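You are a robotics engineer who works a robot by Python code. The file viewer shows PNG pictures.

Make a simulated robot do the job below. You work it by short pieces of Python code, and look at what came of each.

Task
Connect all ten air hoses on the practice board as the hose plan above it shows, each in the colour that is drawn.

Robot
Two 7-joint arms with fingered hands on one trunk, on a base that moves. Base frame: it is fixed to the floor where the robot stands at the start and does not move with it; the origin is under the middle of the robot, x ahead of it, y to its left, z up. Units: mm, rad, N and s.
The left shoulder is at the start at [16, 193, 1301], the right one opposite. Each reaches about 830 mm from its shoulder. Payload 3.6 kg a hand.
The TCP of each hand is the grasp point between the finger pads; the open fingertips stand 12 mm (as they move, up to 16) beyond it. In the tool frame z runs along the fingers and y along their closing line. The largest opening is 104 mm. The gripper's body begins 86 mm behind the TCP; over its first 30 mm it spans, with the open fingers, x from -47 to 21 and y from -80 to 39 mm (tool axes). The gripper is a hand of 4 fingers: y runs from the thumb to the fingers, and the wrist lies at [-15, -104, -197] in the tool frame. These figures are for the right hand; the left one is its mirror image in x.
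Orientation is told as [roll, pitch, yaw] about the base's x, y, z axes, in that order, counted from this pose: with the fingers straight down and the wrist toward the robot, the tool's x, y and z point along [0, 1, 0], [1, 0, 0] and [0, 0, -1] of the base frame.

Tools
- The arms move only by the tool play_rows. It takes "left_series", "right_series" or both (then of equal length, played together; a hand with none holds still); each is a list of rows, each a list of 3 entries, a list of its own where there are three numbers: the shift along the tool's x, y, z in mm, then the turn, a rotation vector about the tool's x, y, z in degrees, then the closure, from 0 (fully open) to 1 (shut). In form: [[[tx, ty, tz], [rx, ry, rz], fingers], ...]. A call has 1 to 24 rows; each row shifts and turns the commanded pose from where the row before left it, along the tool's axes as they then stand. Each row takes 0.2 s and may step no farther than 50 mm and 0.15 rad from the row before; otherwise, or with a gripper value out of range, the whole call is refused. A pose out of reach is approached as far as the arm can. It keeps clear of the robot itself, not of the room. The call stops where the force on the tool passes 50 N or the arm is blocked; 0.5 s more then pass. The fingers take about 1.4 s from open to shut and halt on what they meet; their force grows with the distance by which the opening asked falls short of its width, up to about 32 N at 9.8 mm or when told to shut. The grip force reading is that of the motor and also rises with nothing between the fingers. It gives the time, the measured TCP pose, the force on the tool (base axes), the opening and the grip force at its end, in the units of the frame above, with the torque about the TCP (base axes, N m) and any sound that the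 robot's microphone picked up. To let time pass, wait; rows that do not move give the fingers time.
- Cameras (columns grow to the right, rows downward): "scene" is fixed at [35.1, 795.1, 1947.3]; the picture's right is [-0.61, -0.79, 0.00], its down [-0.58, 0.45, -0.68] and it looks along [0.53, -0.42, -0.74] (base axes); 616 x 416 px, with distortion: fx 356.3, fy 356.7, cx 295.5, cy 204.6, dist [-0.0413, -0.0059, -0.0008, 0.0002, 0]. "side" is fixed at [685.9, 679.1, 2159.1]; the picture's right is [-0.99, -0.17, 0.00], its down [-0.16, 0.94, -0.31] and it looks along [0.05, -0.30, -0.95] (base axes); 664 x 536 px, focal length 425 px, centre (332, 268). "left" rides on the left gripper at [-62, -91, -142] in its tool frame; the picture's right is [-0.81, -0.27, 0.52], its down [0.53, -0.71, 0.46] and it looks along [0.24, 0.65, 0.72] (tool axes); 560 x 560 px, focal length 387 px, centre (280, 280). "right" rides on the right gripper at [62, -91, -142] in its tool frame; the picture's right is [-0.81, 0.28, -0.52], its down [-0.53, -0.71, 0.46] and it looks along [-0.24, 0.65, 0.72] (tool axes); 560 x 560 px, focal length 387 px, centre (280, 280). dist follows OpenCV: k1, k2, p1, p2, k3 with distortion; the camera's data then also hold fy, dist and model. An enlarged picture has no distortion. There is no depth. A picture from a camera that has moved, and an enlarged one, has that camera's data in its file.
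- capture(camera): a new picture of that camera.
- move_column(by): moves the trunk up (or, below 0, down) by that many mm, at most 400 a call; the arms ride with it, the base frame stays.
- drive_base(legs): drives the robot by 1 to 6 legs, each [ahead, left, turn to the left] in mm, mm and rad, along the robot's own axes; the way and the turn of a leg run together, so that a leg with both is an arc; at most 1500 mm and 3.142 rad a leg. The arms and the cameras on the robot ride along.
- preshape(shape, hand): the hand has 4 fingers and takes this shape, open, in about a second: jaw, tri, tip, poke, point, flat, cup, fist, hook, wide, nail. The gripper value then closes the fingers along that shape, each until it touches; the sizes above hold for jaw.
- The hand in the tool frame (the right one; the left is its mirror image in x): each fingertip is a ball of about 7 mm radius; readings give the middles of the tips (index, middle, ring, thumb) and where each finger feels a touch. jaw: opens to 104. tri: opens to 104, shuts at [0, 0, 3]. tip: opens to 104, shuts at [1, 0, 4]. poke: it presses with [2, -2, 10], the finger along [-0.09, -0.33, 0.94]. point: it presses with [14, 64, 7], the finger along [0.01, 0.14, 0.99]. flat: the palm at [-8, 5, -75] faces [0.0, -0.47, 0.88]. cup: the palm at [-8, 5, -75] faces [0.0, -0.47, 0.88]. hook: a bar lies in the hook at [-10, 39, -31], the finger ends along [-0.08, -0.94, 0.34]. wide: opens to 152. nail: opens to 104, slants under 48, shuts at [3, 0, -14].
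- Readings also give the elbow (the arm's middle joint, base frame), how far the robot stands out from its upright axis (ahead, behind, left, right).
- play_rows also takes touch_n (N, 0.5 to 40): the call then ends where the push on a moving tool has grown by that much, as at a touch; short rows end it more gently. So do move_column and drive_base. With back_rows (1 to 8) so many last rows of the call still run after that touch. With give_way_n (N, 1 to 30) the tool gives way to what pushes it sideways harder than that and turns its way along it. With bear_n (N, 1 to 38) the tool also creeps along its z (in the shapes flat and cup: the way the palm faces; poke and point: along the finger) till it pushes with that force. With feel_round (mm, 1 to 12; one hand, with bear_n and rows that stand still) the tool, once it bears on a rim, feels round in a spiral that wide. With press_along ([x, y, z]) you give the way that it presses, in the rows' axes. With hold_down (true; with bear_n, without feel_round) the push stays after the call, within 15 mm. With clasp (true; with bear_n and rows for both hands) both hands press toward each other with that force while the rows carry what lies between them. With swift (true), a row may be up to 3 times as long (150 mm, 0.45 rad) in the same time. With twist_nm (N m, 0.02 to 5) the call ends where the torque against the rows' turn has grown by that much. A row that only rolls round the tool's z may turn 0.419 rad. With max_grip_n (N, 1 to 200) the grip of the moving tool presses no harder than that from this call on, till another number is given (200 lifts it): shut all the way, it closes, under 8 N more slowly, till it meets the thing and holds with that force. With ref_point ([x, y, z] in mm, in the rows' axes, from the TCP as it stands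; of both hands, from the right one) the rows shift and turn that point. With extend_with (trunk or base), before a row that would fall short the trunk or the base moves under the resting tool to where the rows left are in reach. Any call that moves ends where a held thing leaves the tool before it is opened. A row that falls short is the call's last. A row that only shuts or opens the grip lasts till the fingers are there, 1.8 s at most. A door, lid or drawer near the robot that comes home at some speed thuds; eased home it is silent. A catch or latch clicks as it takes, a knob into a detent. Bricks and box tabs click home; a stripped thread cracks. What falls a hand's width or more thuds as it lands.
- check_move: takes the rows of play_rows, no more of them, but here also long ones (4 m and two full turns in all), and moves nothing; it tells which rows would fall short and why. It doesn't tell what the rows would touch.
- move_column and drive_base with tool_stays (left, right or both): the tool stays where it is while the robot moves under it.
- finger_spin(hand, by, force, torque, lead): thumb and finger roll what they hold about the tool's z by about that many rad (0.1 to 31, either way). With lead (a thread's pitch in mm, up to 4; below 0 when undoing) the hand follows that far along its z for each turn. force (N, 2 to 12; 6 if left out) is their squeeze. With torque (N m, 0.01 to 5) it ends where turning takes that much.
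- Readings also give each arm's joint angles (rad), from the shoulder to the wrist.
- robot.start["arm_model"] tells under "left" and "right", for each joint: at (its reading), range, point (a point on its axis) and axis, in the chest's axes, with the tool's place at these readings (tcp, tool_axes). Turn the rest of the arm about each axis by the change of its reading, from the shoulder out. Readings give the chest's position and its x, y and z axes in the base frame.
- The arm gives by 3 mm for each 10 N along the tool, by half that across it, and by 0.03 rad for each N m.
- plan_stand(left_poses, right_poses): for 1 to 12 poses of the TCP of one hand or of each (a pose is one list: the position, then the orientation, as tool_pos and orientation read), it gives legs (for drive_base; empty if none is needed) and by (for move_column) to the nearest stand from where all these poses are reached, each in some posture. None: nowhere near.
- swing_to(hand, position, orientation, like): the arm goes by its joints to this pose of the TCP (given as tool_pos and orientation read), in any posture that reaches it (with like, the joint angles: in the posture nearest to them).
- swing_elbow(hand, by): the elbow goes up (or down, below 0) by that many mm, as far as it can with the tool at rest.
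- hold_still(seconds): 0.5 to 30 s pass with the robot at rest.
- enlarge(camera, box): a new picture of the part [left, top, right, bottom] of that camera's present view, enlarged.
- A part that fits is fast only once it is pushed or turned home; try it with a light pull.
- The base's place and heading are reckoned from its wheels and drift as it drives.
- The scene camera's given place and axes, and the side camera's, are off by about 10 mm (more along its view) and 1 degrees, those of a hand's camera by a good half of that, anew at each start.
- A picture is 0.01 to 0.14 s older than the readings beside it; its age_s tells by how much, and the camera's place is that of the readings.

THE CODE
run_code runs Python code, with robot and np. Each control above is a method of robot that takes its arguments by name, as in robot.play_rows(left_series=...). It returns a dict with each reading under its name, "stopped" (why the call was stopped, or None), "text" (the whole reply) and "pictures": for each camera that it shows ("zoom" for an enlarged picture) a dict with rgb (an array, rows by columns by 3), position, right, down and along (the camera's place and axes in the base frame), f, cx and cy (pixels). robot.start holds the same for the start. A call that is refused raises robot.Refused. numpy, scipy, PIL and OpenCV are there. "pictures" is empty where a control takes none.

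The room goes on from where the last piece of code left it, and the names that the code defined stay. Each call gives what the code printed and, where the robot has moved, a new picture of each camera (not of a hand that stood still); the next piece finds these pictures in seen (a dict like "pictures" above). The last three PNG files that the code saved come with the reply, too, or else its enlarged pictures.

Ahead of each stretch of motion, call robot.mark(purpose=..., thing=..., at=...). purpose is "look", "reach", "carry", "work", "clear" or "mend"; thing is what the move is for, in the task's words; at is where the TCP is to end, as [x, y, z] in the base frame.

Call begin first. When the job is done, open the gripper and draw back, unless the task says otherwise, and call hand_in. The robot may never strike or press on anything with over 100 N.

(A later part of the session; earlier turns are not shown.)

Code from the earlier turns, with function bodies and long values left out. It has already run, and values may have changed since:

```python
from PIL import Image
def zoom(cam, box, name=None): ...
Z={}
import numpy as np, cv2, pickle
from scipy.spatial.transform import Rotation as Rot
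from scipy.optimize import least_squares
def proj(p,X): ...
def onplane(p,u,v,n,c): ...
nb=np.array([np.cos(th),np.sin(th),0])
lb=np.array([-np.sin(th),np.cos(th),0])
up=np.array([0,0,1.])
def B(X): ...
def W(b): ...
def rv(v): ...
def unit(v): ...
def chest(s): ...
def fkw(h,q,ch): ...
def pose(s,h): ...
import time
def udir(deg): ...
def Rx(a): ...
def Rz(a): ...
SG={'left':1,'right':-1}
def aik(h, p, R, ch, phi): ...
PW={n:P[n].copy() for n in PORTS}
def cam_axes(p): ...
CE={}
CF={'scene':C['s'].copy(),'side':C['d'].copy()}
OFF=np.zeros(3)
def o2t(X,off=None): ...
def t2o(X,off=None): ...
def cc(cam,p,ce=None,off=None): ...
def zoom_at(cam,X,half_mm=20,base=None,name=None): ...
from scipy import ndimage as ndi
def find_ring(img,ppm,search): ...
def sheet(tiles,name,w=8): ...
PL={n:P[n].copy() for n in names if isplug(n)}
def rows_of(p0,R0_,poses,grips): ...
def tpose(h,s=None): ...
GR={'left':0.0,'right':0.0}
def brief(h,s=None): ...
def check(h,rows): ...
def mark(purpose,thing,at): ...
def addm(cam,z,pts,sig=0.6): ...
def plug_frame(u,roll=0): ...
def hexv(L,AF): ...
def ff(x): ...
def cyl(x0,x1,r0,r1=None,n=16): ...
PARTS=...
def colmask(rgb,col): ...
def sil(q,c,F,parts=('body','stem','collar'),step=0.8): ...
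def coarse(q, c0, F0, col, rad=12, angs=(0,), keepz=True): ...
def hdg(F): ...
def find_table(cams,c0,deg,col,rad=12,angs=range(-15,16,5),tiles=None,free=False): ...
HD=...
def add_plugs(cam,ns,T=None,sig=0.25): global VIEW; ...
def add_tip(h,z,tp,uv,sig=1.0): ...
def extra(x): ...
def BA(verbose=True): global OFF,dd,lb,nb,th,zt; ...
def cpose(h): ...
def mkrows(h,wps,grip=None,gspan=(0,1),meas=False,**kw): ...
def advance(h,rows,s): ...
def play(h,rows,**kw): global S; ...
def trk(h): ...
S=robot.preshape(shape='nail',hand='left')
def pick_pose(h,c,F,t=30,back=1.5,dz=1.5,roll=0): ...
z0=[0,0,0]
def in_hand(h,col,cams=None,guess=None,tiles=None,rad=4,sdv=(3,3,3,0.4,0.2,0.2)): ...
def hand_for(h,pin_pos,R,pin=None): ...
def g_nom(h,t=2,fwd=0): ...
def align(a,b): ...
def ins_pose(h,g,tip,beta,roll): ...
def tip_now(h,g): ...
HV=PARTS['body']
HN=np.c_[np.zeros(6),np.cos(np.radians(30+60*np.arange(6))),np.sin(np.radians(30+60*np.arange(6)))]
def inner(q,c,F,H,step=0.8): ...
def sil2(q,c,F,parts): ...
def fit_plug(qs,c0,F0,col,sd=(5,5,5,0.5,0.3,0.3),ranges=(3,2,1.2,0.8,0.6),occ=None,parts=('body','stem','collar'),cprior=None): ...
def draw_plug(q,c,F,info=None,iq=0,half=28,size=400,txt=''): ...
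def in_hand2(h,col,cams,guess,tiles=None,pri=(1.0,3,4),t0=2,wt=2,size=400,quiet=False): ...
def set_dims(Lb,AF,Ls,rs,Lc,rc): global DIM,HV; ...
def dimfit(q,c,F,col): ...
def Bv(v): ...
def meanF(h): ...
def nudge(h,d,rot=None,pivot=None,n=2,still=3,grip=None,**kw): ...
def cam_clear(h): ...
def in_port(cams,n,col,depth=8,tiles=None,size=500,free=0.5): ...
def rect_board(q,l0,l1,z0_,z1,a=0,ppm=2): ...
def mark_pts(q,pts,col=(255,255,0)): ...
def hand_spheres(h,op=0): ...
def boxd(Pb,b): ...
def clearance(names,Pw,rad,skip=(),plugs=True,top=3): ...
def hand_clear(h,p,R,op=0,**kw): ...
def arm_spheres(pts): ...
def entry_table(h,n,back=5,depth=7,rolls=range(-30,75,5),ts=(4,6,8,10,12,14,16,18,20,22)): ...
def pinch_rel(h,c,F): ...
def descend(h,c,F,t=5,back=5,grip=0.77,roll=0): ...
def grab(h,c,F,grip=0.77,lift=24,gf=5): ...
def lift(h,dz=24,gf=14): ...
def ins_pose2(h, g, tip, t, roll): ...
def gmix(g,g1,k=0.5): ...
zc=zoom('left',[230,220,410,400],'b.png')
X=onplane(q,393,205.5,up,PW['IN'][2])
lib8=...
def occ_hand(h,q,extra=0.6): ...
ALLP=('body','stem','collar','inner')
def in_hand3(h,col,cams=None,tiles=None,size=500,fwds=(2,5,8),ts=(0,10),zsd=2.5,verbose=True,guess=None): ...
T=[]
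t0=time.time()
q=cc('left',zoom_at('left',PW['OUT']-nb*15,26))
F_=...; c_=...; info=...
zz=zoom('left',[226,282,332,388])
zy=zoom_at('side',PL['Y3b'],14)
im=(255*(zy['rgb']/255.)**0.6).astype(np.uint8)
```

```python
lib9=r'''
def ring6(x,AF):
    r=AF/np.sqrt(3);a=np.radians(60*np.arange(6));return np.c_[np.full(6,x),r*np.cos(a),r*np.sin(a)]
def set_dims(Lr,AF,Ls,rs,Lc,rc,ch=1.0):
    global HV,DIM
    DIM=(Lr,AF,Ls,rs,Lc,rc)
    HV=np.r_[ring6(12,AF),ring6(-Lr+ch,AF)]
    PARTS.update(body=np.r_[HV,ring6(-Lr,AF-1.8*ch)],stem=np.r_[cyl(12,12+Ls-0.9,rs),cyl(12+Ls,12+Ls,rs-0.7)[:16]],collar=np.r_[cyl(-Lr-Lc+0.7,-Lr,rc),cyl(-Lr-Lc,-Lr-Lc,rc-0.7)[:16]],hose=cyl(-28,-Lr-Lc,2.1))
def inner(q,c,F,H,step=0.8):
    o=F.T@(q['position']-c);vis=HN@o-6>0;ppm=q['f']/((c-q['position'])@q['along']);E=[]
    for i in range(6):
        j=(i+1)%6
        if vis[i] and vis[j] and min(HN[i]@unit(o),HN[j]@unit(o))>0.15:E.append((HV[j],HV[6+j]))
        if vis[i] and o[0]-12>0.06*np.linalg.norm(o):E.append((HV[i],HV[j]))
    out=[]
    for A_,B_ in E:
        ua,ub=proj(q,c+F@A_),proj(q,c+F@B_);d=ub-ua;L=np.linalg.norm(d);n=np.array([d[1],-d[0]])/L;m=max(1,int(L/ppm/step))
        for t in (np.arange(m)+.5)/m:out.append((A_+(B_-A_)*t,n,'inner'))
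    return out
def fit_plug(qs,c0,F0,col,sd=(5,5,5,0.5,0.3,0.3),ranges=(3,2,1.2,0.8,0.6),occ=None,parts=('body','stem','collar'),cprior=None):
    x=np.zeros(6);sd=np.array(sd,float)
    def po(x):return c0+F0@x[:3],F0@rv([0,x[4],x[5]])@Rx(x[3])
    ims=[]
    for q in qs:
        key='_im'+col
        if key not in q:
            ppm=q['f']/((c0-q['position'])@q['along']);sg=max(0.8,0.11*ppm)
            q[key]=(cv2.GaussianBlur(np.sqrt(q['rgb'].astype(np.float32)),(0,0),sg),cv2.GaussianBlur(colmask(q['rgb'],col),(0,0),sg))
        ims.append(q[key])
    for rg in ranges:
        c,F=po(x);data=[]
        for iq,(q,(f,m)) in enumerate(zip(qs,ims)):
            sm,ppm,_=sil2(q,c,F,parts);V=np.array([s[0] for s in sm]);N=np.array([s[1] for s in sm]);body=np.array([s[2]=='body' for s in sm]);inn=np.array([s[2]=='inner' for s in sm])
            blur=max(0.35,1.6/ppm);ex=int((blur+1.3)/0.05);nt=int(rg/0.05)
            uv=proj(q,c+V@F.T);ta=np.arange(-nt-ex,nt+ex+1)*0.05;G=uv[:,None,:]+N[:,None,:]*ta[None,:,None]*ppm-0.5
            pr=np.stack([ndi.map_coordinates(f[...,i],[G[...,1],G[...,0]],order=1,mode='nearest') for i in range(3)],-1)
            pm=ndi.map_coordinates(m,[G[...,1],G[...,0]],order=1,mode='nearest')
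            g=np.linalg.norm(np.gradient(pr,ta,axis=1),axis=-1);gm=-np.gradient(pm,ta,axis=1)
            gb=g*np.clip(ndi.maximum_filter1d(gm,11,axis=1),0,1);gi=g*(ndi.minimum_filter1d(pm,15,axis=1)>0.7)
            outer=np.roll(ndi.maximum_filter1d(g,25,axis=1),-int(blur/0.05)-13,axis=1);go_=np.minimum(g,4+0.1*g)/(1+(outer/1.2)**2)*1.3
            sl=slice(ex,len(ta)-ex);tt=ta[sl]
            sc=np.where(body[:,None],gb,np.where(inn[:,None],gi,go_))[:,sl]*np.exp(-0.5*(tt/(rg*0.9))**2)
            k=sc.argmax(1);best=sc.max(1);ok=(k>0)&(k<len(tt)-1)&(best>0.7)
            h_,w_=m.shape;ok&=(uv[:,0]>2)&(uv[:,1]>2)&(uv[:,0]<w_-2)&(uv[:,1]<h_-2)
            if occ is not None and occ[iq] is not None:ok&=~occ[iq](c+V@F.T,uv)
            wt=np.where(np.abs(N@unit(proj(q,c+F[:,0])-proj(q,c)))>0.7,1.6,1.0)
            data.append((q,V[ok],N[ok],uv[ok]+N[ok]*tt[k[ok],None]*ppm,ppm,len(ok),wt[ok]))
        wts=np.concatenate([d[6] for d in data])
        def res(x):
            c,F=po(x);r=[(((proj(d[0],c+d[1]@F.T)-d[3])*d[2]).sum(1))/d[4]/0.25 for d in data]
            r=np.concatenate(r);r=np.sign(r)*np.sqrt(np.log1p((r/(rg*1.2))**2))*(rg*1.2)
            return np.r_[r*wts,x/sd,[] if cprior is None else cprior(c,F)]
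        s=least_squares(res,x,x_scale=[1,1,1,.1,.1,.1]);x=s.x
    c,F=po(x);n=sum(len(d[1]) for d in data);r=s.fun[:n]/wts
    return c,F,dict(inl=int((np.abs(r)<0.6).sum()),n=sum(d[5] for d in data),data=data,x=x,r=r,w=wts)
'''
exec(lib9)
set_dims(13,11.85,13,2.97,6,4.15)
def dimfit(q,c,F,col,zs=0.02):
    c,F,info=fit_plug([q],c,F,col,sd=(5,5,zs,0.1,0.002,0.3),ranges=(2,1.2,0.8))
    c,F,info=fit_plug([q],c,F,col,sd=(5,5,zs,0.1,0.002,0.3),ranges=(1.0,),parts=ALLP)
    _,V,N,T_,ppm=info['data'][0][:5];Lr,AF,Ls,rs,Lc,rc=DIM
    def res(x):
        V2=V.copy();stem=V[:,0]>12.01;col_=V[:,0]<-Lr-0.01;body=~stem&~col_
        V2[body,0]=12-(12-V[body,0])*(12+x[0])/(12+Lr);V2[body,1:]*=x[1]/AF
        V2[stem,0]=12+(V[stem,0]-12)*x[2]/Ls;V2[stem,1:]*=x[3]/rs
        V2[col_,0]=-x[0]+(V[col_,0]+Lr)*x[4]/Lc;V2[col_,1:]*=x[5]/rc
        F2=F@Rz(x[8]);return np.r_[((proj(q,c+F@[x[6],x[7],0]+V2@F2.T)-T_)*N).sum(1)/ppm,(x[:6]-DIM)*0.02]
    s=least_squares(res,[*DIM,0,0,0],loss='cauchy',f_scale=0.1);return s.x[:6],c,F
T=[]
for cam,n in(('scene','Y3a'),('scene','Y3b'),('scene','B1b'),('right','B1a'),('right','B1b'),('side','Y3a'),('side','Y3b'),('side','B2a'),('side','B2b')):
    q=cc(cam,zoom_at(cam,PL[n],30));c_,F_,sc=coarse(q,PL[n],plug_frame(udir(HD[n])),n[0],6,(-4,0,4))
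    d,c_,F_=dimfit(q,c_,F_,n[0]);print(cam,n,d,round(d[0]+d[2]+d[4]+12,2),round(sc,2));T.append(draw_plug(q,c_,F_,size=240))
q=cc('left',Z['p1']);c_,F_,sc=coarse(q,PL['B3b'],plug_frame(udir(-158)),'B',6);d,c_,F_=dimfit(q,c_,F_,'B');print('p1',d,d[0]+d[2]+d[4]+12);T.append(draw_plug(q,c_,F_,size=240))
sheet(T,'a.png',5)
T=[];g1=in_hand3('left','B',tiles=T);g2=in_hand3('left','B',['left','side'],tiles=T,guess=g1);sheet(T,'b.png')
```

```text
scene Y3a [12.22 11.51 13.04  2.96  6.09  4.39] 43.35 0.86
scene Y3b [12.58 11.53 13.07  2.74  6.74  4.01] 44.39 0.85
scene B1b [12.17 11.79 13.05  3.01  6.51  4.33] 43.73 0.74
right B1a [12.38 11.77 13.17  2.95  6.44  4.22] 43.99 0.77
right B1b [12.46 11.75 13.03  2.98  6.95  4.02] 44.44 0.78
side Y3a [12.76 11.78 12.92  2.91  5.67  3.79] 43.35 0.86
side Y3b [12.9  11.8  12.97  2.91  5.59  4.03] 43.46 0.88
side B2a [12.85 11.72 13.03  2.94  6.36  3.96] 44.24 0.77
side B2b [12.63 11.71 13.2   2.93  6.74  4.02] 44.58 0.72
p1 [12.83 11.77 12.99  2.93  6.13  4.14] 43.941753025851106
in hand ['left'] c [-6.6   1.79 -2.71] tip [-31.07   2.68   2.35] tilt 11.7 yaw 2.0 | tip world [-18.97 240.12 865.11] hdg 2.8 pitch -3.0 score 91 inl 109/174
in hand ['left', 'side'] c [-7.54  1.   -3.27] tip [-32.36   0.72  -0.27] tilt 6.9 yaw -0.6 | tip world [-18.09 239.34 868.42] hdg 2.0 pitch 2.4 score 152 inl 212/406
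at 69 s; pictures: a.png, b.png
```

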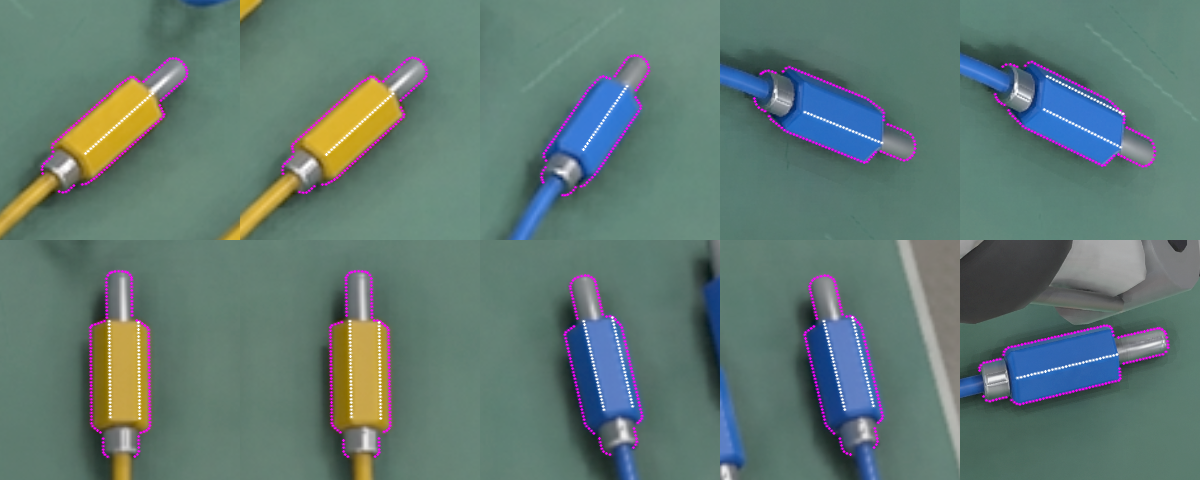

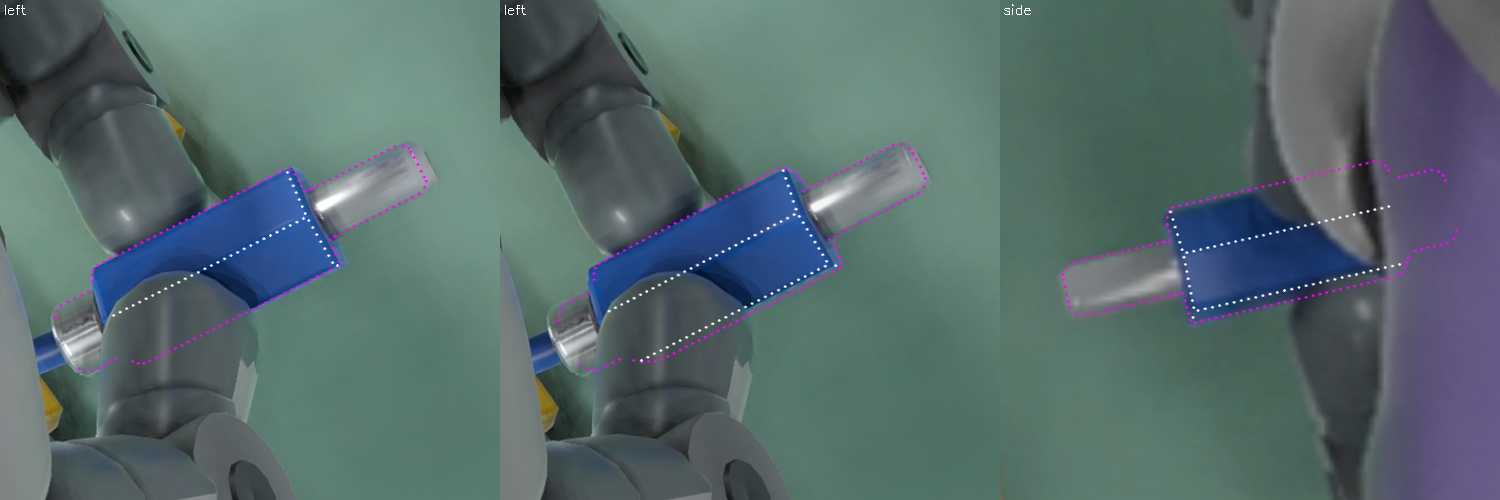

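```python
def ring12(x,AF,cut=0.45):
    V=ring6(x,AF);out=[]
    for i in range(6):
        for j in(-1,1):out.append(V[i]+unit(V[(i+j)%6]-V[i])*cut)
    return np.array(out)
set_dims(12.8,11.78,13,2.95,6.1,4.1)
PARTS['body']=np.r_[ring12(12,11.78),ring12(-11.8,11.78),ring12(-12.8,10)]
TOUCH={'left':[],'right':[]}
def note_touch(h):
    t=S.get(h+'_touch')
    if t and t[0] is not None and t[3] is not None:TOUCH[h].append((np.array(t[0])+np.array(t[3]))/2)
TOUCH['left']=[np.array([-2.95,-1.4,-11.1]),np.array([-1.5,-1.5,-9.85])]
def in_hand4(h,col,cams=None,tiles=None,size=500,fwds=(2,5,8),ts=(0,10),psd=0.8,verbose=True,guess=None):
    p,R=tpose(h);cams=cams or [h];m=np.mean(TOUCH[h][-3:],0) if TOUCH[h] else np.array([-3.5*SG[h],-2.0,-9.5]);sg=-SG[h];m=m.copy();m[0]=-3.3*SG[h]
    Xc=p+R@(m+[sg*9,0,0]);qs=[cc(cam,zoom_at(cam,Xc,30)) for cam in cams];occ=[occ_hand(h,q) if cam==h else None for q,cam in zip(qs,cams)]
    def cp(c,F):
        ct=R.T@(c-p);u=R.T@F[:,0];k=ct+u*((m-ct)@u);ry=unit(R.T@(c-qs[0]['position']))
        return np.array([6*((k-m)@ry)/psd,np.degrees(np.arcsin(u[1]))/6,(np.degrees(np.arctan2(u[2],sg*u[0]))-5)/8])
    cand=[];starts=[]
    for t in ts:
        for fw_ in fwds:
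            u=np.array([sg*np.cos(np.radians(t)),0,np.sin(np.radians(t))]);dn=np.array([-sg*u[2],0,abs(u[0])]);starts.append((m+fw_*u,np.stack([u,np.cross(-dn,u),-dn],1)))
    if guess is not None:starts=[guess]
    for c0,F0 in starts:
        c,F,info=fit_plug(qs[:1],p+R@c0,R@F0,col,sd=(5,5,5,0.3,0.3,0.3),ranges=(3,2,1.2),cprior=lambda c,F:cp(c,F)*[2,5,5],occ=occ)
        cand.append((np.exp(-(info['r']/1.0)**2)@info['w']**2,c,F))
    _,c1,F1=max(cand,key=lambda x:x[0]);cand=[];ry=unit(c1-qs[0]['position']);ax=unit(np.cross(ry,F1[:,0]))
    for ro in(0,0.26,-0.26,0.52):
        for da in(-0.09,0,0.09):
            c,F,info=fit_plug(qs,c1,rv(ax*da)@F1@Rx(ro),col,sd=(5,5,5,0.5,0.3,0.3),ranges=(1.5,1.0,0.7,0.5,0.4),cprior=cp,parts=ALLP,occ=occ)
            cand.append((np.exp(-(info['r']/0.6)**2)@info['w']**2,c,F,info))
    cand.sort(key=lambda x:-x[0]);sc,c,F,info=cand[0];g=(R.T@(c-p),R.T@F)
    if verbose:
        print('in hand',cams,'seat',m,'c',g[0],'tip',g[0]+25*g[1][:,0],'tilt %.1f yaw %.1f'%(np.degrees(np.arctan2(g[1][2,0],abs(g[1][0,0]))),np.degrees(np.arcsin(g[1][1,0]))),'| tip world',B(c+25*F[:,0]),'hdg %.1f pitch %.1f'%(hdg(F),np.degrees(np.arcsin(F[2,0]))),'score %.0f inl %d/%d'%(sc,info['inl'],info['n']))
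        print('    runners-up',[(round(x[0]),round(float((x[1]+25*x[2][:,0]-c-25*F[:,0])@ry),1)) for x in cand[1:6]])
    if tiles is not None:tiles+=[draw_plug(q,c,F,txt=cam,size=size) for q,cam in zip(qs,cams)]
    return g
T=[];t0=time.time();g1=in_hand4('left','B',tiles=T);print(time.time()-t0);g2=in_hand4('left','B',['left','side'],tiles=T,guess=g1);sheet(T,'b.png')
```

```text
in hand ['left'] seat [ -3.3   -1.45 -10.47] c [-9.41 -2.79 -8.78] tip [-34.19  -3.09  -5.51] tilt 7.5 yaw -0.7 | tip world [-17.07 237.8  874.89] hdg 1.7 pitch 1.8 score 134 inl 109/171
    runners-up [(133, -0.0), (133, 0.1), (131, 0.1), (131, 0.1), (128, 0.2)]
7.402415037155151
in hand ['left', 'side'] seat [ -3.3   -1.45 -10.47] c [-9.06 -1.76 -7.56] tip [-32.47   1.47   0.6 ] tilt 19.2 yaw 7.4 | tip world [-17.85 239.74 867.37] hdg 5.2 pitch -12.0 score 153 inl 157/342
    runners-up [(151, -0.5), (151, -1.9), (143, -5.8), (142, -5.8), (140, -5.6)]
at 69 s; pictures: b.png
```

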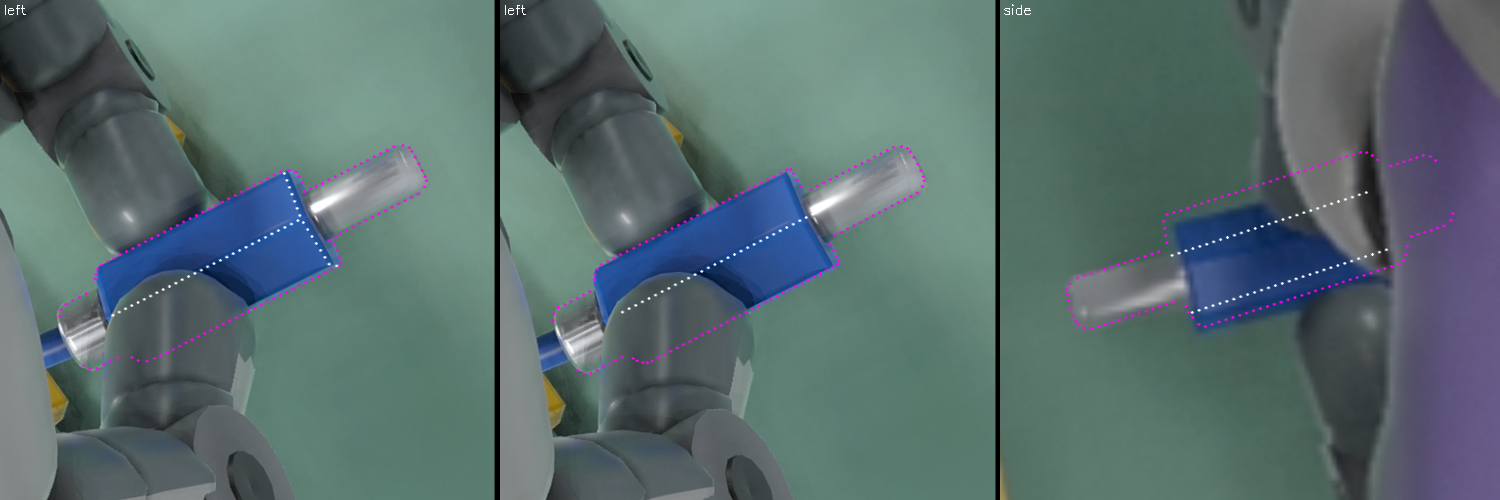

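```python
g=g1
mark('work','blue air hose into DISTRIBUTOR IN',PW['IN']-nb*22)
nudge('left',[12.5,0,6.3],n=3,still=0);note_touch('left');trk('left')
print(hand_clear('left',*tpose('left')))
T=[];g=in_hand4('left','B',tiles=T,guess=g);sheet(T,'a.png')
zc=zoom('left',[260,240,380,360],'b.png')
zs=zoom_at('side',PW['IN']-nb*15,30,name='c.png');print(proj(cc('side',zs),PW['IN']-nb*5))
```

```text
moved [11.83 -0.9   8.8 ] F [ 0.36  0.4  -1.1 ] gf 14.2 w 5.0 tips [-4.7, 7.7, -13.6] [-4.2, -11.8, -15.1]  []
   meas-cmd [-0.73 -1.73 -1.45] [ 0.    0.1  -0.27]
[(9.2, 'SHUT', 'cam'), (12.1, 'GOLD', 'cam'), (14.2, 'PANEL', 'cam')]
in hand ['left'] seat [ -3.3   -1.47 -10.38] c [-9.71 -1.81 -8.83] tip [-34.11  -2.34  -3.44] tilt 12.5 yaw -1.2 | tip world [ -4.98 236.8  881.51] hdg -0.7 pitch -2.6 score 67 inl 63/204
    runners-up [(66, -0.0), (63, -0.1), (63, -0.1), (63, -0.2), (62, -0.1)]
[315.   273.07]
at 70 s; pictures: scene, left, side, a.png, b.png, c.png
```

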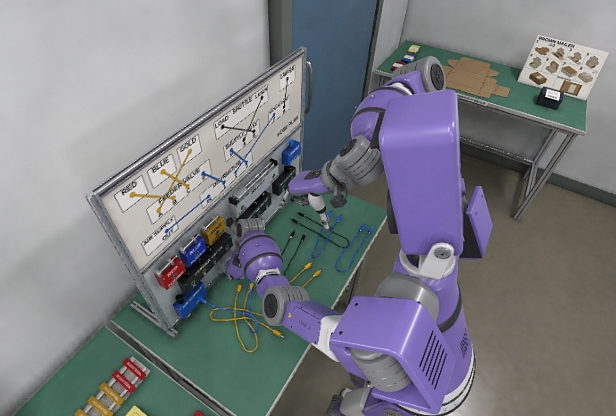

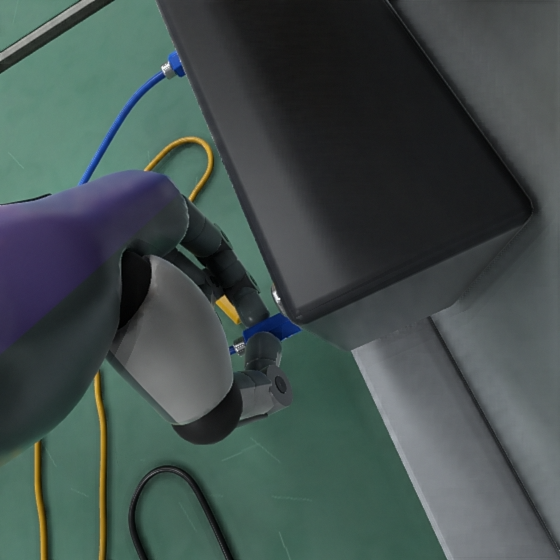

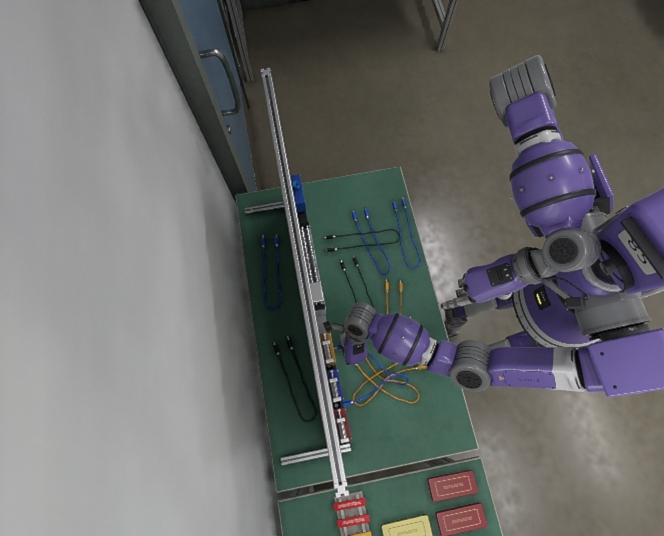

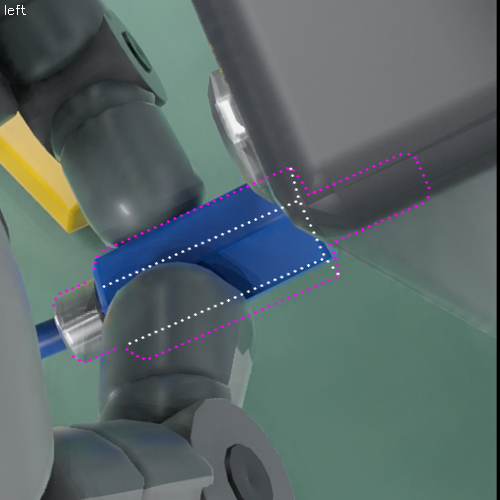

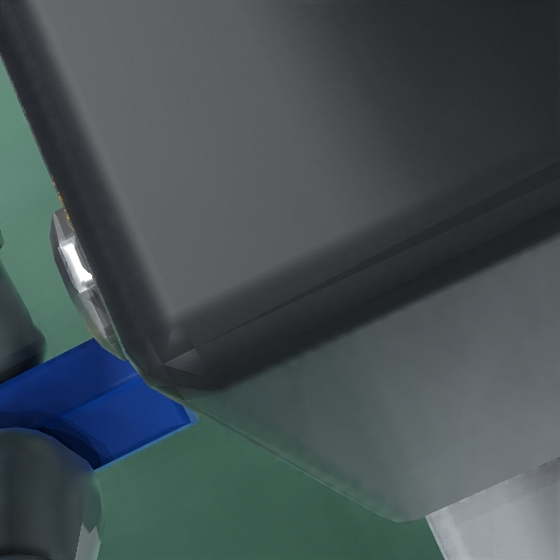

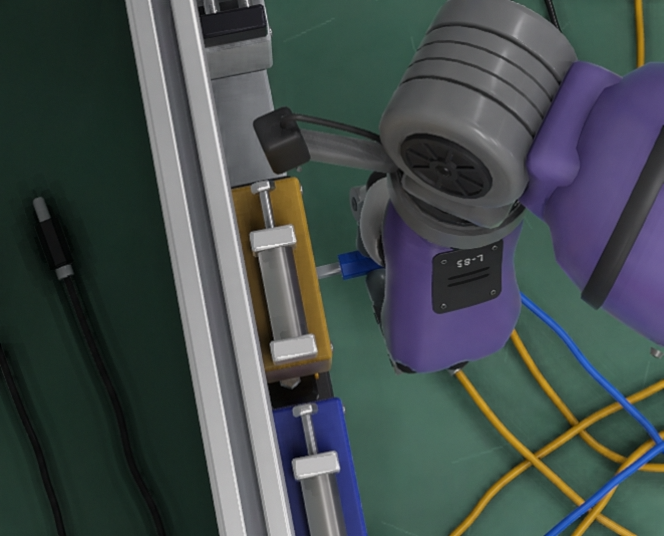

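```python
g=g1
def tiprel(h,g,n):return B(tip_now(h,g))-B(PW[n])
print(tiprel('left',g,'IN'))
nudge('left',[3.5,0,-2],n=2,still=0);print(tiprel('left',g,'IN'))
nudge('left',[5,0,0],n=3,still=2);print(tiprel('left',g,'IN'))
print(hand_clear('left',*tpose('left')))
zs=zoom_at('side',PW['IN']-nb*15,30,name='c.png')
```

```text
[-5.23 -2.86  1.93]
moved [ 4.8 -0.3 -2.3] F [-0.84  0.31 -0.4 ] gf 14.2 w 5.0 tips [-4.7, 7.7, -13.6] [-4.2, -11.8, -15.1]  []
[-0.43 -3.16 -0.37]
moved [ 1.59  1.11 -0.1 ] F [-4.52  0.8   0.12] gf 14.6 w 5.1 tips [-3.7, 8.3, -13.5] [-1.8, -11.2, -15.4]  []
[ 1.16 -1.98 -0.47]
[(7.7, 'PANEL', 'cam'), (10.1, 'SHUT', 'cam'), (11.2, 'GOLD', 'cam')]
at 72 s; pictures: scene, left, side, c.png
```

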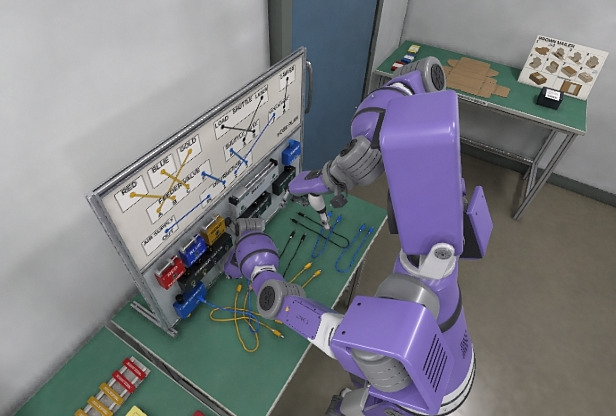

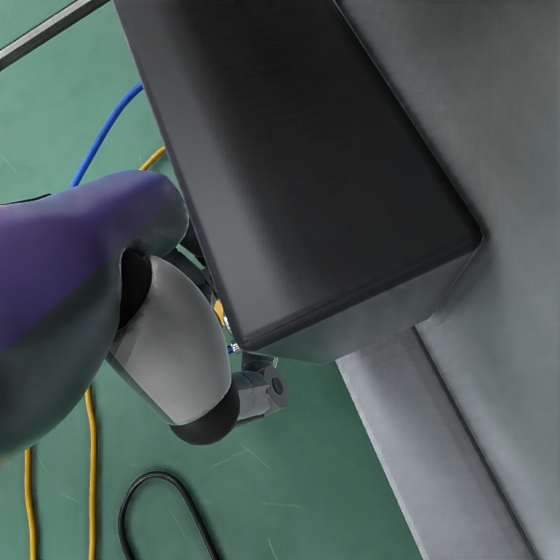

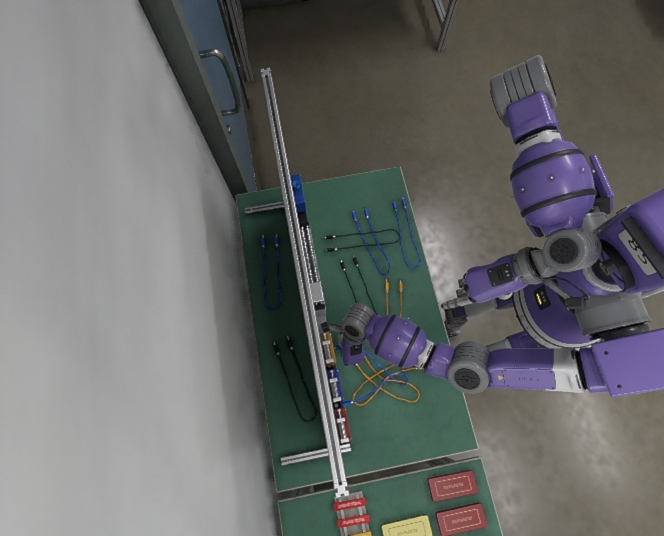

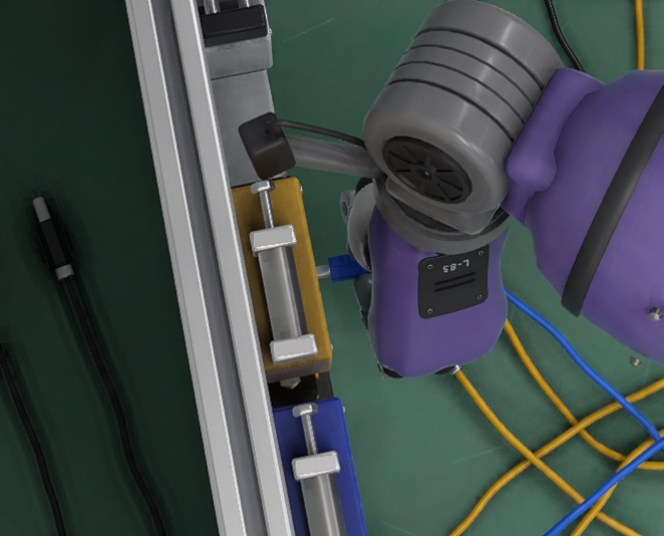

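```python
print(S['left_moment']);trk('left')
def arc(h,pts,still=2,**kw):
    p,R=cpose(h);pm=tpose(h)[0];seq=[(p+Bv(d),R) for d in pts];seq+=[seq[-1]]*still
    play(h,rows_of(p,R,seq,[GR[h]]*len(seq)),**kw)
    print('moved',B(tpose(h)[0])-B(pm),'F',meanF(h),'gf',S[h+'_gripper_force'],S['stopped'] or '',[l for l in S['text'].split('\n') if 'heard' in l])
arc('left',[[-4,0,0],[-6,-0.3,1.5],[-6,-0.5,3.2],[-4,-0.5,3.2],[-2,-0.5,3.2],[0,-0.5,3.2],[1,-0.5,3.2]]);print(tiprel('left',g,'IN'));trk('left')
zs=zoom_at('side',PW['IN']-nb*15,30,name='c.png')
```

```text
[0.02, -0.04, 0.03]
   meas-cmd [-2.84 -0.92 -1.85] [ 0.    0.1  -0.15]
moved [ 1.49 -0.02  3.5 ] F [-4.73  0.93 -0.03] gf 14.2  []
[ 2.63 -2.02  3.06]
   meas-cmd [-2.35 -0.44 -1.55] [ 0.02  0.05 -0.19]
at 75 s; pictures: scene, side, c.png
```

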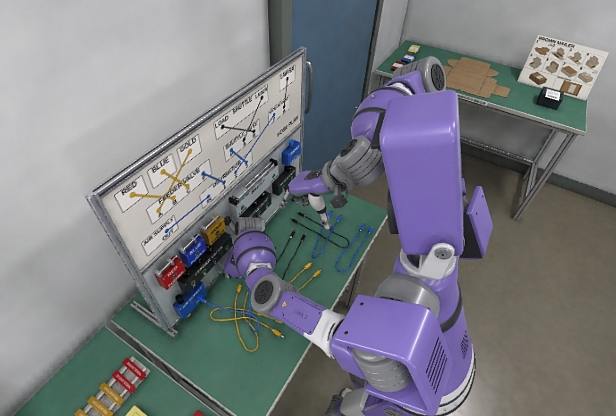

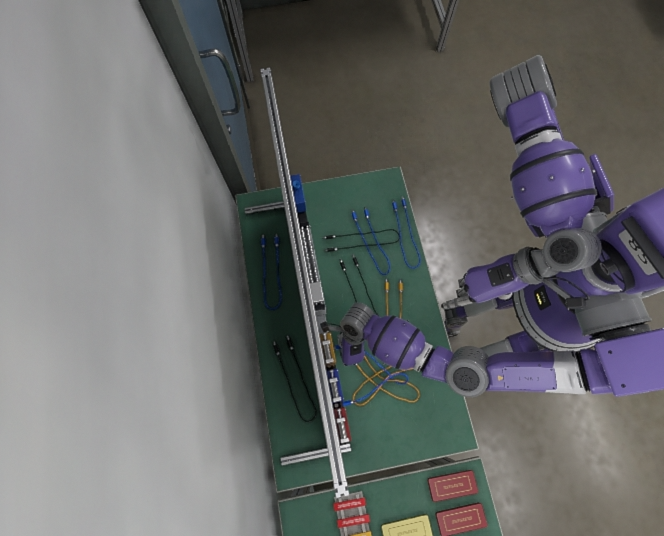

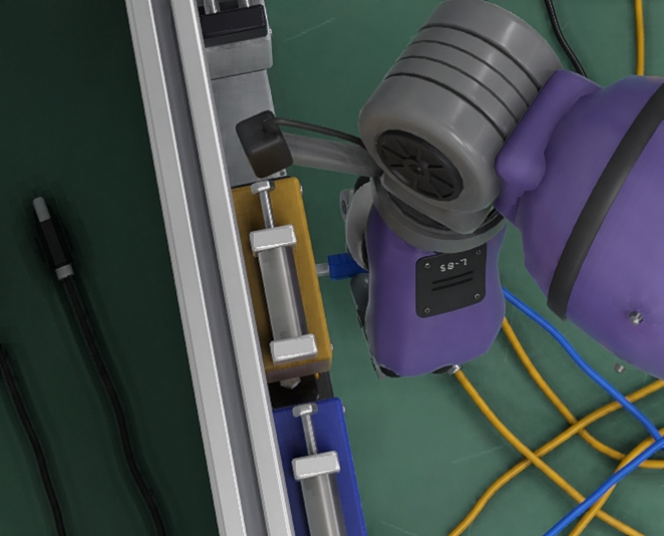

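```python
CAMT={}
for h in('left','right'):
    p,R=pose(robot.start,h);pc_=robot.start['pictures'][h];A=R.T@cam_axes(pc_);CAMT[h]=(R.T@(pc_['position']-p)+A@CE[h][:3],A@rv(np.radians(CE[h][3:])))
def view_pose(h,campos,target,px,spin):
    # camera at campos, target appears at pixel px; spin turns the hand about the line of sight (0: picture upright)
    d=unit(np.array(target)-campos);r_=unit(np.cross(-up,d)*1.0);r_=unit(np.cross(d,up));dn=np.cross(d,r_);A=np.stack([r_,dn,d],1)
    v=unit([(px[0]-280)/387,(px[1]-280)/387,1]);A=rv(d*np.radians(spin))@A@align(v,[0,0,1])
    R=A@CAMT[h][1].T;return campos-R@CAMT[h][0],R
def arm_eval(h,p,R,ch=None,phis=range(-20,121,10),skip=()):
    ch=ch or chest(S);out=[]
    for ph in phis:
        for q,mg in aik(h,t2o(p),Rz(-OFF[2])@R,ch,np.radians(ph)):
            pts=o2t(fkw(h,q,ch)[2]);cl=clearance(*arm_spheres(pts),top=1,skip=skip)[0];out.append((ph,q,mg,cl,pts))
    return out
for cp_ in([-100,-40,930],[-110,-60,950]):
  for px in((130,230),(180,120)):
    for spin in range(0,360,30):
        p,R=view_pose('right',W(cp_),PW['IN'],px,spin);cl=hand_clear('right',p,R,op=20,top=1)[0]
        if cl[0]<15:continue
        ev=[e for e in arm_eval('right',p,R) if e[3][0]>15]
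        if not ev:continue
        e=max(ev,key=lambda e:e[2]);print(cp_,px,spin,'tcp',B(p).round(),cl,'phi',e[0],e[1],'m%.2f'%e[2],e[3],'rot',round(np.degrees(Rot.from_matrix(R@tpose('right')[1].T).magnitude())))
```

```text
[-100, -40, 930] (130, 230) 150 tcp [-130.  128.  921.] (30.6, 'TABLE', 'iPIP') phi 80 [ 0.71  0.7  -1.02  1.04 -0.46  1.07 -2.03] m0.93 (67.0, 'TABLE', 'fore') rot 145
[-100, -40, 930] (130, 230) 180 tcp [-110.  128.  960.] (76.3, 'TABLE', 'iMCP') phi 100 [ 0.98  0.84 -1.5   1.22  0.02  0.97 -1.71] m1.04 (106.3, 'TABLE', 'fore') rot 170
[-100, -40, 930] (130, 230) 210 tcp [-74. 119. 986.] (54.3, 'SV', 'thIP') phi 90 [ 0.92  0.84 -1.28  1.25 -0.09  0.95 -1.05] m1.06 (132.6, 'TABLE', 'fore') rot 164
[-100, -40, 930] (180, 120) 150 tcp [-132.  123.  967.] (25.3, 'TABLE', 'wrist') phi 90 [ 0.81  0.68 -1.26  0.94 -0.03  1.28 -2.24] m0.73 (53.7, 'TABLE', 'fore') rot 155
[-100, -40, 930] (180, 120) 180 tcp [ -92.  115. 1001.] (64.2, 'TABLE', 'wrist') phi 80 [ 0.7   0.75 -1.02  1.19 -0.05  1.05 -1.66] m0.96 (86.8, 'TABLE', 'fore') rot 179
[-100, -40, 930] (180, 120) 210 tcp [ -41.   98. 1011.] (33.5, 'SV', 'thIP') phi 80 [ 0.75  0.8  -1.03  1.28  0.05  0.83 -1.15] m1.18 (121.0, 'TABLE', 'fore') rot 153
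[-110, -60, 950] (130, 230) 150 tcp [-138.  107.  933.] (43.7, 'TABLE', 'iPIP') phi 80 [ 0.64  0.79 -0.93  1.17 -0.56  1.04 -1.93] m0.97 (88.5, 'TABLE', 'fore') rot 144
[-110, -60, 950] (130, 230) 180 tcp [-118.  109.  973.] (90.8, 'TABLE', 'iPIP') phi 100 [ 0.96  0.93 -1.45  1.33 -0.06  0.92 -1.63] m1.09 (128.3, 'TABLE', 'fore') rot 169
[-110, -60, 950] (130, 230) 210 tcp [-82. 101. 998.] (62.2, 'SV', 'thIP') phi 90 [ 0.9   0.93 -1.22  1.35 -0.17  0.9  -0.96] m1.10 (153.8, 'VV', 'fore') rot 165
[-110, -60, 950] (130, 230) 240 tcp [ -41.   87. 1002.] (21.3, 'SV', 'thIP') phi 90 [ 1.02  0.89 -1.28  1.23 -0.09  0.91 -0.43] m1.10 (123.0, 'GRIPB', 'fore') rot 139
[-110, -60, 950] (180, 120) 120 tcp [-161.  102.  931.] (19.2, 'TABLE', 'wrist') phi 60 [ 0.67  0.52 -0.64  0.7  -0.77  1.52 -2.51] m0.48 (44.0, 'TABLE', 'fore') rot 127
[-110, -60, 950] (180, 120) 150 tcp [-140.  105.  980.] (48.8, 'TABLE', 'wrist') phi 90 [ 0.76  0.79 -1.18  1.09 -0.1   1.21 -2.17] m0.80 (75.5, 'TABLE', 'fore') rot 153
[-110, -60, 950] (180, 120) 180 tcp [ -99.   98. 1014.] (87.4, 'TABLE', 'wrist') phi 90 [ 0.77  0.89 -1.18  1.31  0.08  0.98 -1.71] m1.02 (111.0, 'TABLE', 'fore') rot 180
[-110, -60, 950] (180, 120) 210 tcp [ -49.   81. 1023.] (44.9, 'SV', 'thIP') phi 70 [ 0.59  0.81 -0.73  1.38 -0.29  0.79 -0.9 ] m1.13 (138.4, 'TABLE', 'fore') rot 154
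at 75 s; pictures: none, as the robot has not moved
```

```python
def arm_all(h,q,ch,op=20):
    p,R,pts,_=fkw(h,q,ch);p=o2t(p);R=Rz(OFF[2])@R;pts=o2t(pts);nm,A,r=hand_spheres(h,op);n2,P2,r2=arm_spheres(pts)
    return nm+n2,np.r_[p+A@R.T,P2],np.r_[r,r2],p,R
def joint_path_check(h,q0,q1,n=14,op=20,ch=None,show=True):
    ch=ch or chest(S);o='left' if h=='right' else 'right';no,Po,ro,_,_=arm_all(o,np.array(S[o+'_joint angles']),ch);out=[]
    for k in np.linspace(0,1,n+1):
        q=np.array(q0)+(np.array(q1)-q0)*k;nm,Pw,r,p,R=arm_all(h,q,ch,op);cl=clearance(nm,Pw,r,top=1)[0]
        D=np.linalg.norm(Pw[:,None]-Po[None],axis=-1)-r[:,None]-ro[None];i,j=np.unravel_index(D.argmin(),D.shape)
        if show:print(' %.2f'%k,B(p).round(),cl,'other arm %.0f'%D.min(),nm[i],no[j])
        out.append((p,R))
    return out
pv,Rv=view_pose('right',W([-115,-70,945]),PW['IN'],(130,230),180)
ev=[e for e in arm_eval('right',pv,Rv) if e[0]==60 and e[1][5]>0];q1=ev[0][1];print(q1)
jp=joint_path_check('right',np.array(S['right_joint angles']),q1,op=100)
```

```text
[ 0.45  0.7  -0.48  1.31 -0.83  1.15 -1.19]
 0.00 [-292.  251. 1323.] (223.6, 'PANEL', 'i') other arm 132 th upper
 0.07 [-294.  274. 1314.] (222.7, 'PANEL', 'i') other arm 118 th upper
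 0.14 [-293.  294. 1309.] (221.5, 'PANEL', 'i') other arm 106 iDIP fore
 0.21 [-288.  309. 1307.] (218.7, 'PANEL', 'i') other arm 91 iDIP fore
 0.29 [-278.  319. 1306.] (211.9, 'PANEL', 'iPIP') other arm 77 i fore
 0.36 [-263.  324. 1303.] (181.1, 'PANEL', 'wrist') other arm 61 i fore
 0.43 [-242.  322. 1297.] (144.8, 'PANEL', 'wrist') other arm 45 i fore
 0.50 [-216.  315. 1285.] (113.4, 'PANEL', 'wrist') other arm 27 i fore
 0.57 [-189.  302. 1265.] (88.7, 'PANEL', 'wrist') other arm 5 i fore
 0.64 [-161.  282. 1236.] (67.7, 'PANEL', 'cam') other arm -21 i fore
 0.71 [-136.  257. 1198.] (52.5, 'PANEL', 'cam') other arm -54 iPIP fore
 0.79 [-117.  225. 1150.] (38.5, 'SHUT', 'cam') other arm -55 i fore
 0.86 [-107.  188. 1095.] (35.7, 'SHUT', 'cam') other arm -3 mDIP wrist
 0.93 [-108.  145. 1034.] (66.6, 'SHUT', 'cam') other arm 39 th wrist
 1.00 [-123.   98.  971.] (68.4, 'TABLE', 'iPIP') other arm 110 th wrist
at 75 s; pictures: none, as the robot has not moved
```

```python
BM=np.stack([nb,lb,up]);print((BM@Rv).round(2))
q0=np.array(S['right_joint angles'])
qm=np.array([1.35,0.95,-0.85,1.95,-1.0,1.3,-1.3])
ja=joint_path_check('right',q0,qm,n=5,op=100);jb=joint_path_check('right',qm,q1,n=5,op=60)
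wps=ja[1:]+jb[1:-1]+[(pv,Rv)]
rows,seq=mkrows('right',wps,grip=0.85);print(len(rows),check('right',rows))
```

```text
[[ 0.79 -0.32  0.52]
 [-0.25  0.6   0.76]
 [-0.56 -0.73  0.39]]
 0.00 [-292.  251. 1323.] (223.6, 'PANEL', 'i') other arm 132 th upper
 0.20 [-299.  269. 1311.] (227.2, 'PANEL', 'i') other arm 117 iDIP fore
 0.40 [-294.  273. 1308.] (225.0, 'PANEL', 'iPIP') other arm 94 iDIP fore
 0.60 [-276.  262. 1304.] (211.6, 'PANEL', 'wrist') other arm 74 i fore
 0.80 [-250.  236. 1291.] (173.0, 'PANEL', 'wrist') other arm 55 i fore
 1.00 [-222.  197. 1265.] (152.2, 'PANEL', 'wrist') other arm 41 i fore
 0.00 [-222.  197. 1265.] (152.2, 'PANEL', 'wrist') other arm 59 i fore
 0.20 [-184.  191. 1237.] (112.1, 'PANEL', 'cam') other arm 28 i fore
 0.40 [-150.  179. 1193.] (84.5, 'PANEL', 'cam') other arm -2 i fore
 0.60 [-125.  158. 1133.] (55.1, 'SHUT', 'cam') other arm -3 i wrist
 0.80 [-113.  131. 1058.] (62.7, 'SHUT', 'cam') other arm 40 i wrist
 1.00 [-123.   98.  971.] (78.7, 'TABLE', 'iPIP') other arm 108 th wrist
25 (True, 'every row is in reach\nright fingertips at the last pose, as now bent (base frame): [[624.0, 376.0, 929.0], [637.0, 304.0, 960.0], [624.0, 294.0, 968.0], [684.0, 322.0, 1015.0]]')
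at 75 s; pictures: scene, side
```

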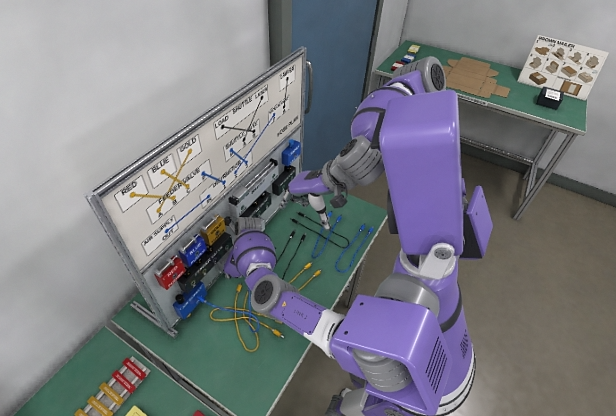

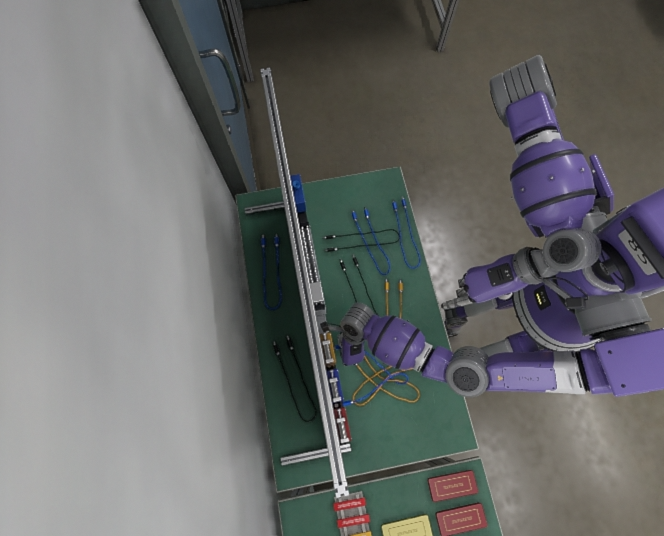

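```python
def path_check(h,seq,op=20,other=True,skip=()):
    o='left' if h=='right' else 'right';no,Po,ro,_,_=arm_all(o,np.array(S[o+'_joint angles']),chest(S));best=(999,);bo=(999,)
    for k,(p,R) in enumerate(seq):
        nm,A,r=hand_spheres(h,op);Pw=p+A@R.T;cl=clearance(nm,Pw,r,top=1,skip=skip)[0]
        if cl[0]<best[0]:best=(*cl,k)
        D=np.linalg.norm(Pw[:,None]-Po[None],axis=-1)-r[:,None]-ro[None];i,j=np.unravel_index(D.argmin(),D.shape)
        if D.min()<bo[0]:bo=(round(float(D.min())),nm[i],no[j],k)
    return best,bo
def play2(rl,rr,**kw):
    global S
    n=max(len(rl),len(rr));rl=rl+[[z0,z0,rl[-1][2] if rl else GR['left']]]*(n-len(rl));rr=rr+[[z0,z0,rr[-1][2] if rr else GR['right']]]*(n-len(rr))
    nc=int(np.ceil(n/24));m=int(np.ceil(n/nc))
    for i in range(0,n,m):
        S=robot.play_rows(left_series=rl[i:i+m],right_series=rr[i:i+m],**kw);advance('left',rl[i:i+m],S);advance('right',rr[i:i+m],S)
        if S['stopped']:break
    return S
wps2=[(p_-lb*150*np.sin(np.pi*(i+1)/len(wps))**0.8 if i<len(wps)-1 else p_,R_) for i,(p_,R_) in enumerate(wps)]
rows,seq=mkrows('right',wps2,grip=0.85,gspan=(0,0.6));print(len(rows),check('right',rows)[0],path_check('right',seq,op=40))
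if check('right',rows)[0]:
    mark('look','tip of the blue air hose at DISTRIBUTOR IN',pv)
    S=robot.preshape(shape='nail',hand='right');GR['right']=0
    pc,Rc=cpose('left');rl=rows_of(pc,Rc,[(pc-nb*3,Rc),(pc-nb*6,Rc)],[1,1])
    play2(rl,rows);brief('right');brief('left');print(tiprel('left',g,'IN'))
    zr=zoom_at('right',PW['IN']-nb*15,35,name='a.png')
```

```text
25 True ((57.6, 'GRIPB', 'cam', 20), (80, 'i', 'wrist', 20))
right t 81.7 tcp [-123.23   97.32  965.7 ] F(a,l,z) [-0.94  0.35  0.  ] w 16.0 gf 0.0 tips [2.9, 15.4, -13.9] [3.2, -15.9, -14.5] q [ 1.2   0.93 -1.87  1.3   0.3   0.99 -1.87] el [-393. -181. 1181.] stopped: None
   | left_touch: [[-2.6, 2.8, -9.3], -, -, [-1.5, -7.3, -9.7]] | left joints allow a turn about the tool's z of: [3.316, -0.175] | right joints allow a turn about the tool's z of: [0.873, -1.745]
left t 81.7 tcp [-33.78 234.82 872.3 ] F(a,l,z) [-0.16 -0.15 -1.1 ] w 4.4 gf 14.3 tips [-4.2, 8.3, -13.2] [-3.2, -12.3, -15.2] q [ 1.23 -0.06 -1.28  0.77  0.7  -1.53  2.51] el [-294.  390. 1152.] stopped: None
   | left_touch: [[-2.6, 2.8, -9.3], -, -, [-1.5, -7.3, -9.7]] | left joints allow a turn about the tool's z of: [3.316, -0.175] | right joints allow a turn about the tool's z of: [0.873, -1.745]
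[-0.97 -2.81  1.86]
at 82 s; pictures: scene, right, left, side, a.png
```

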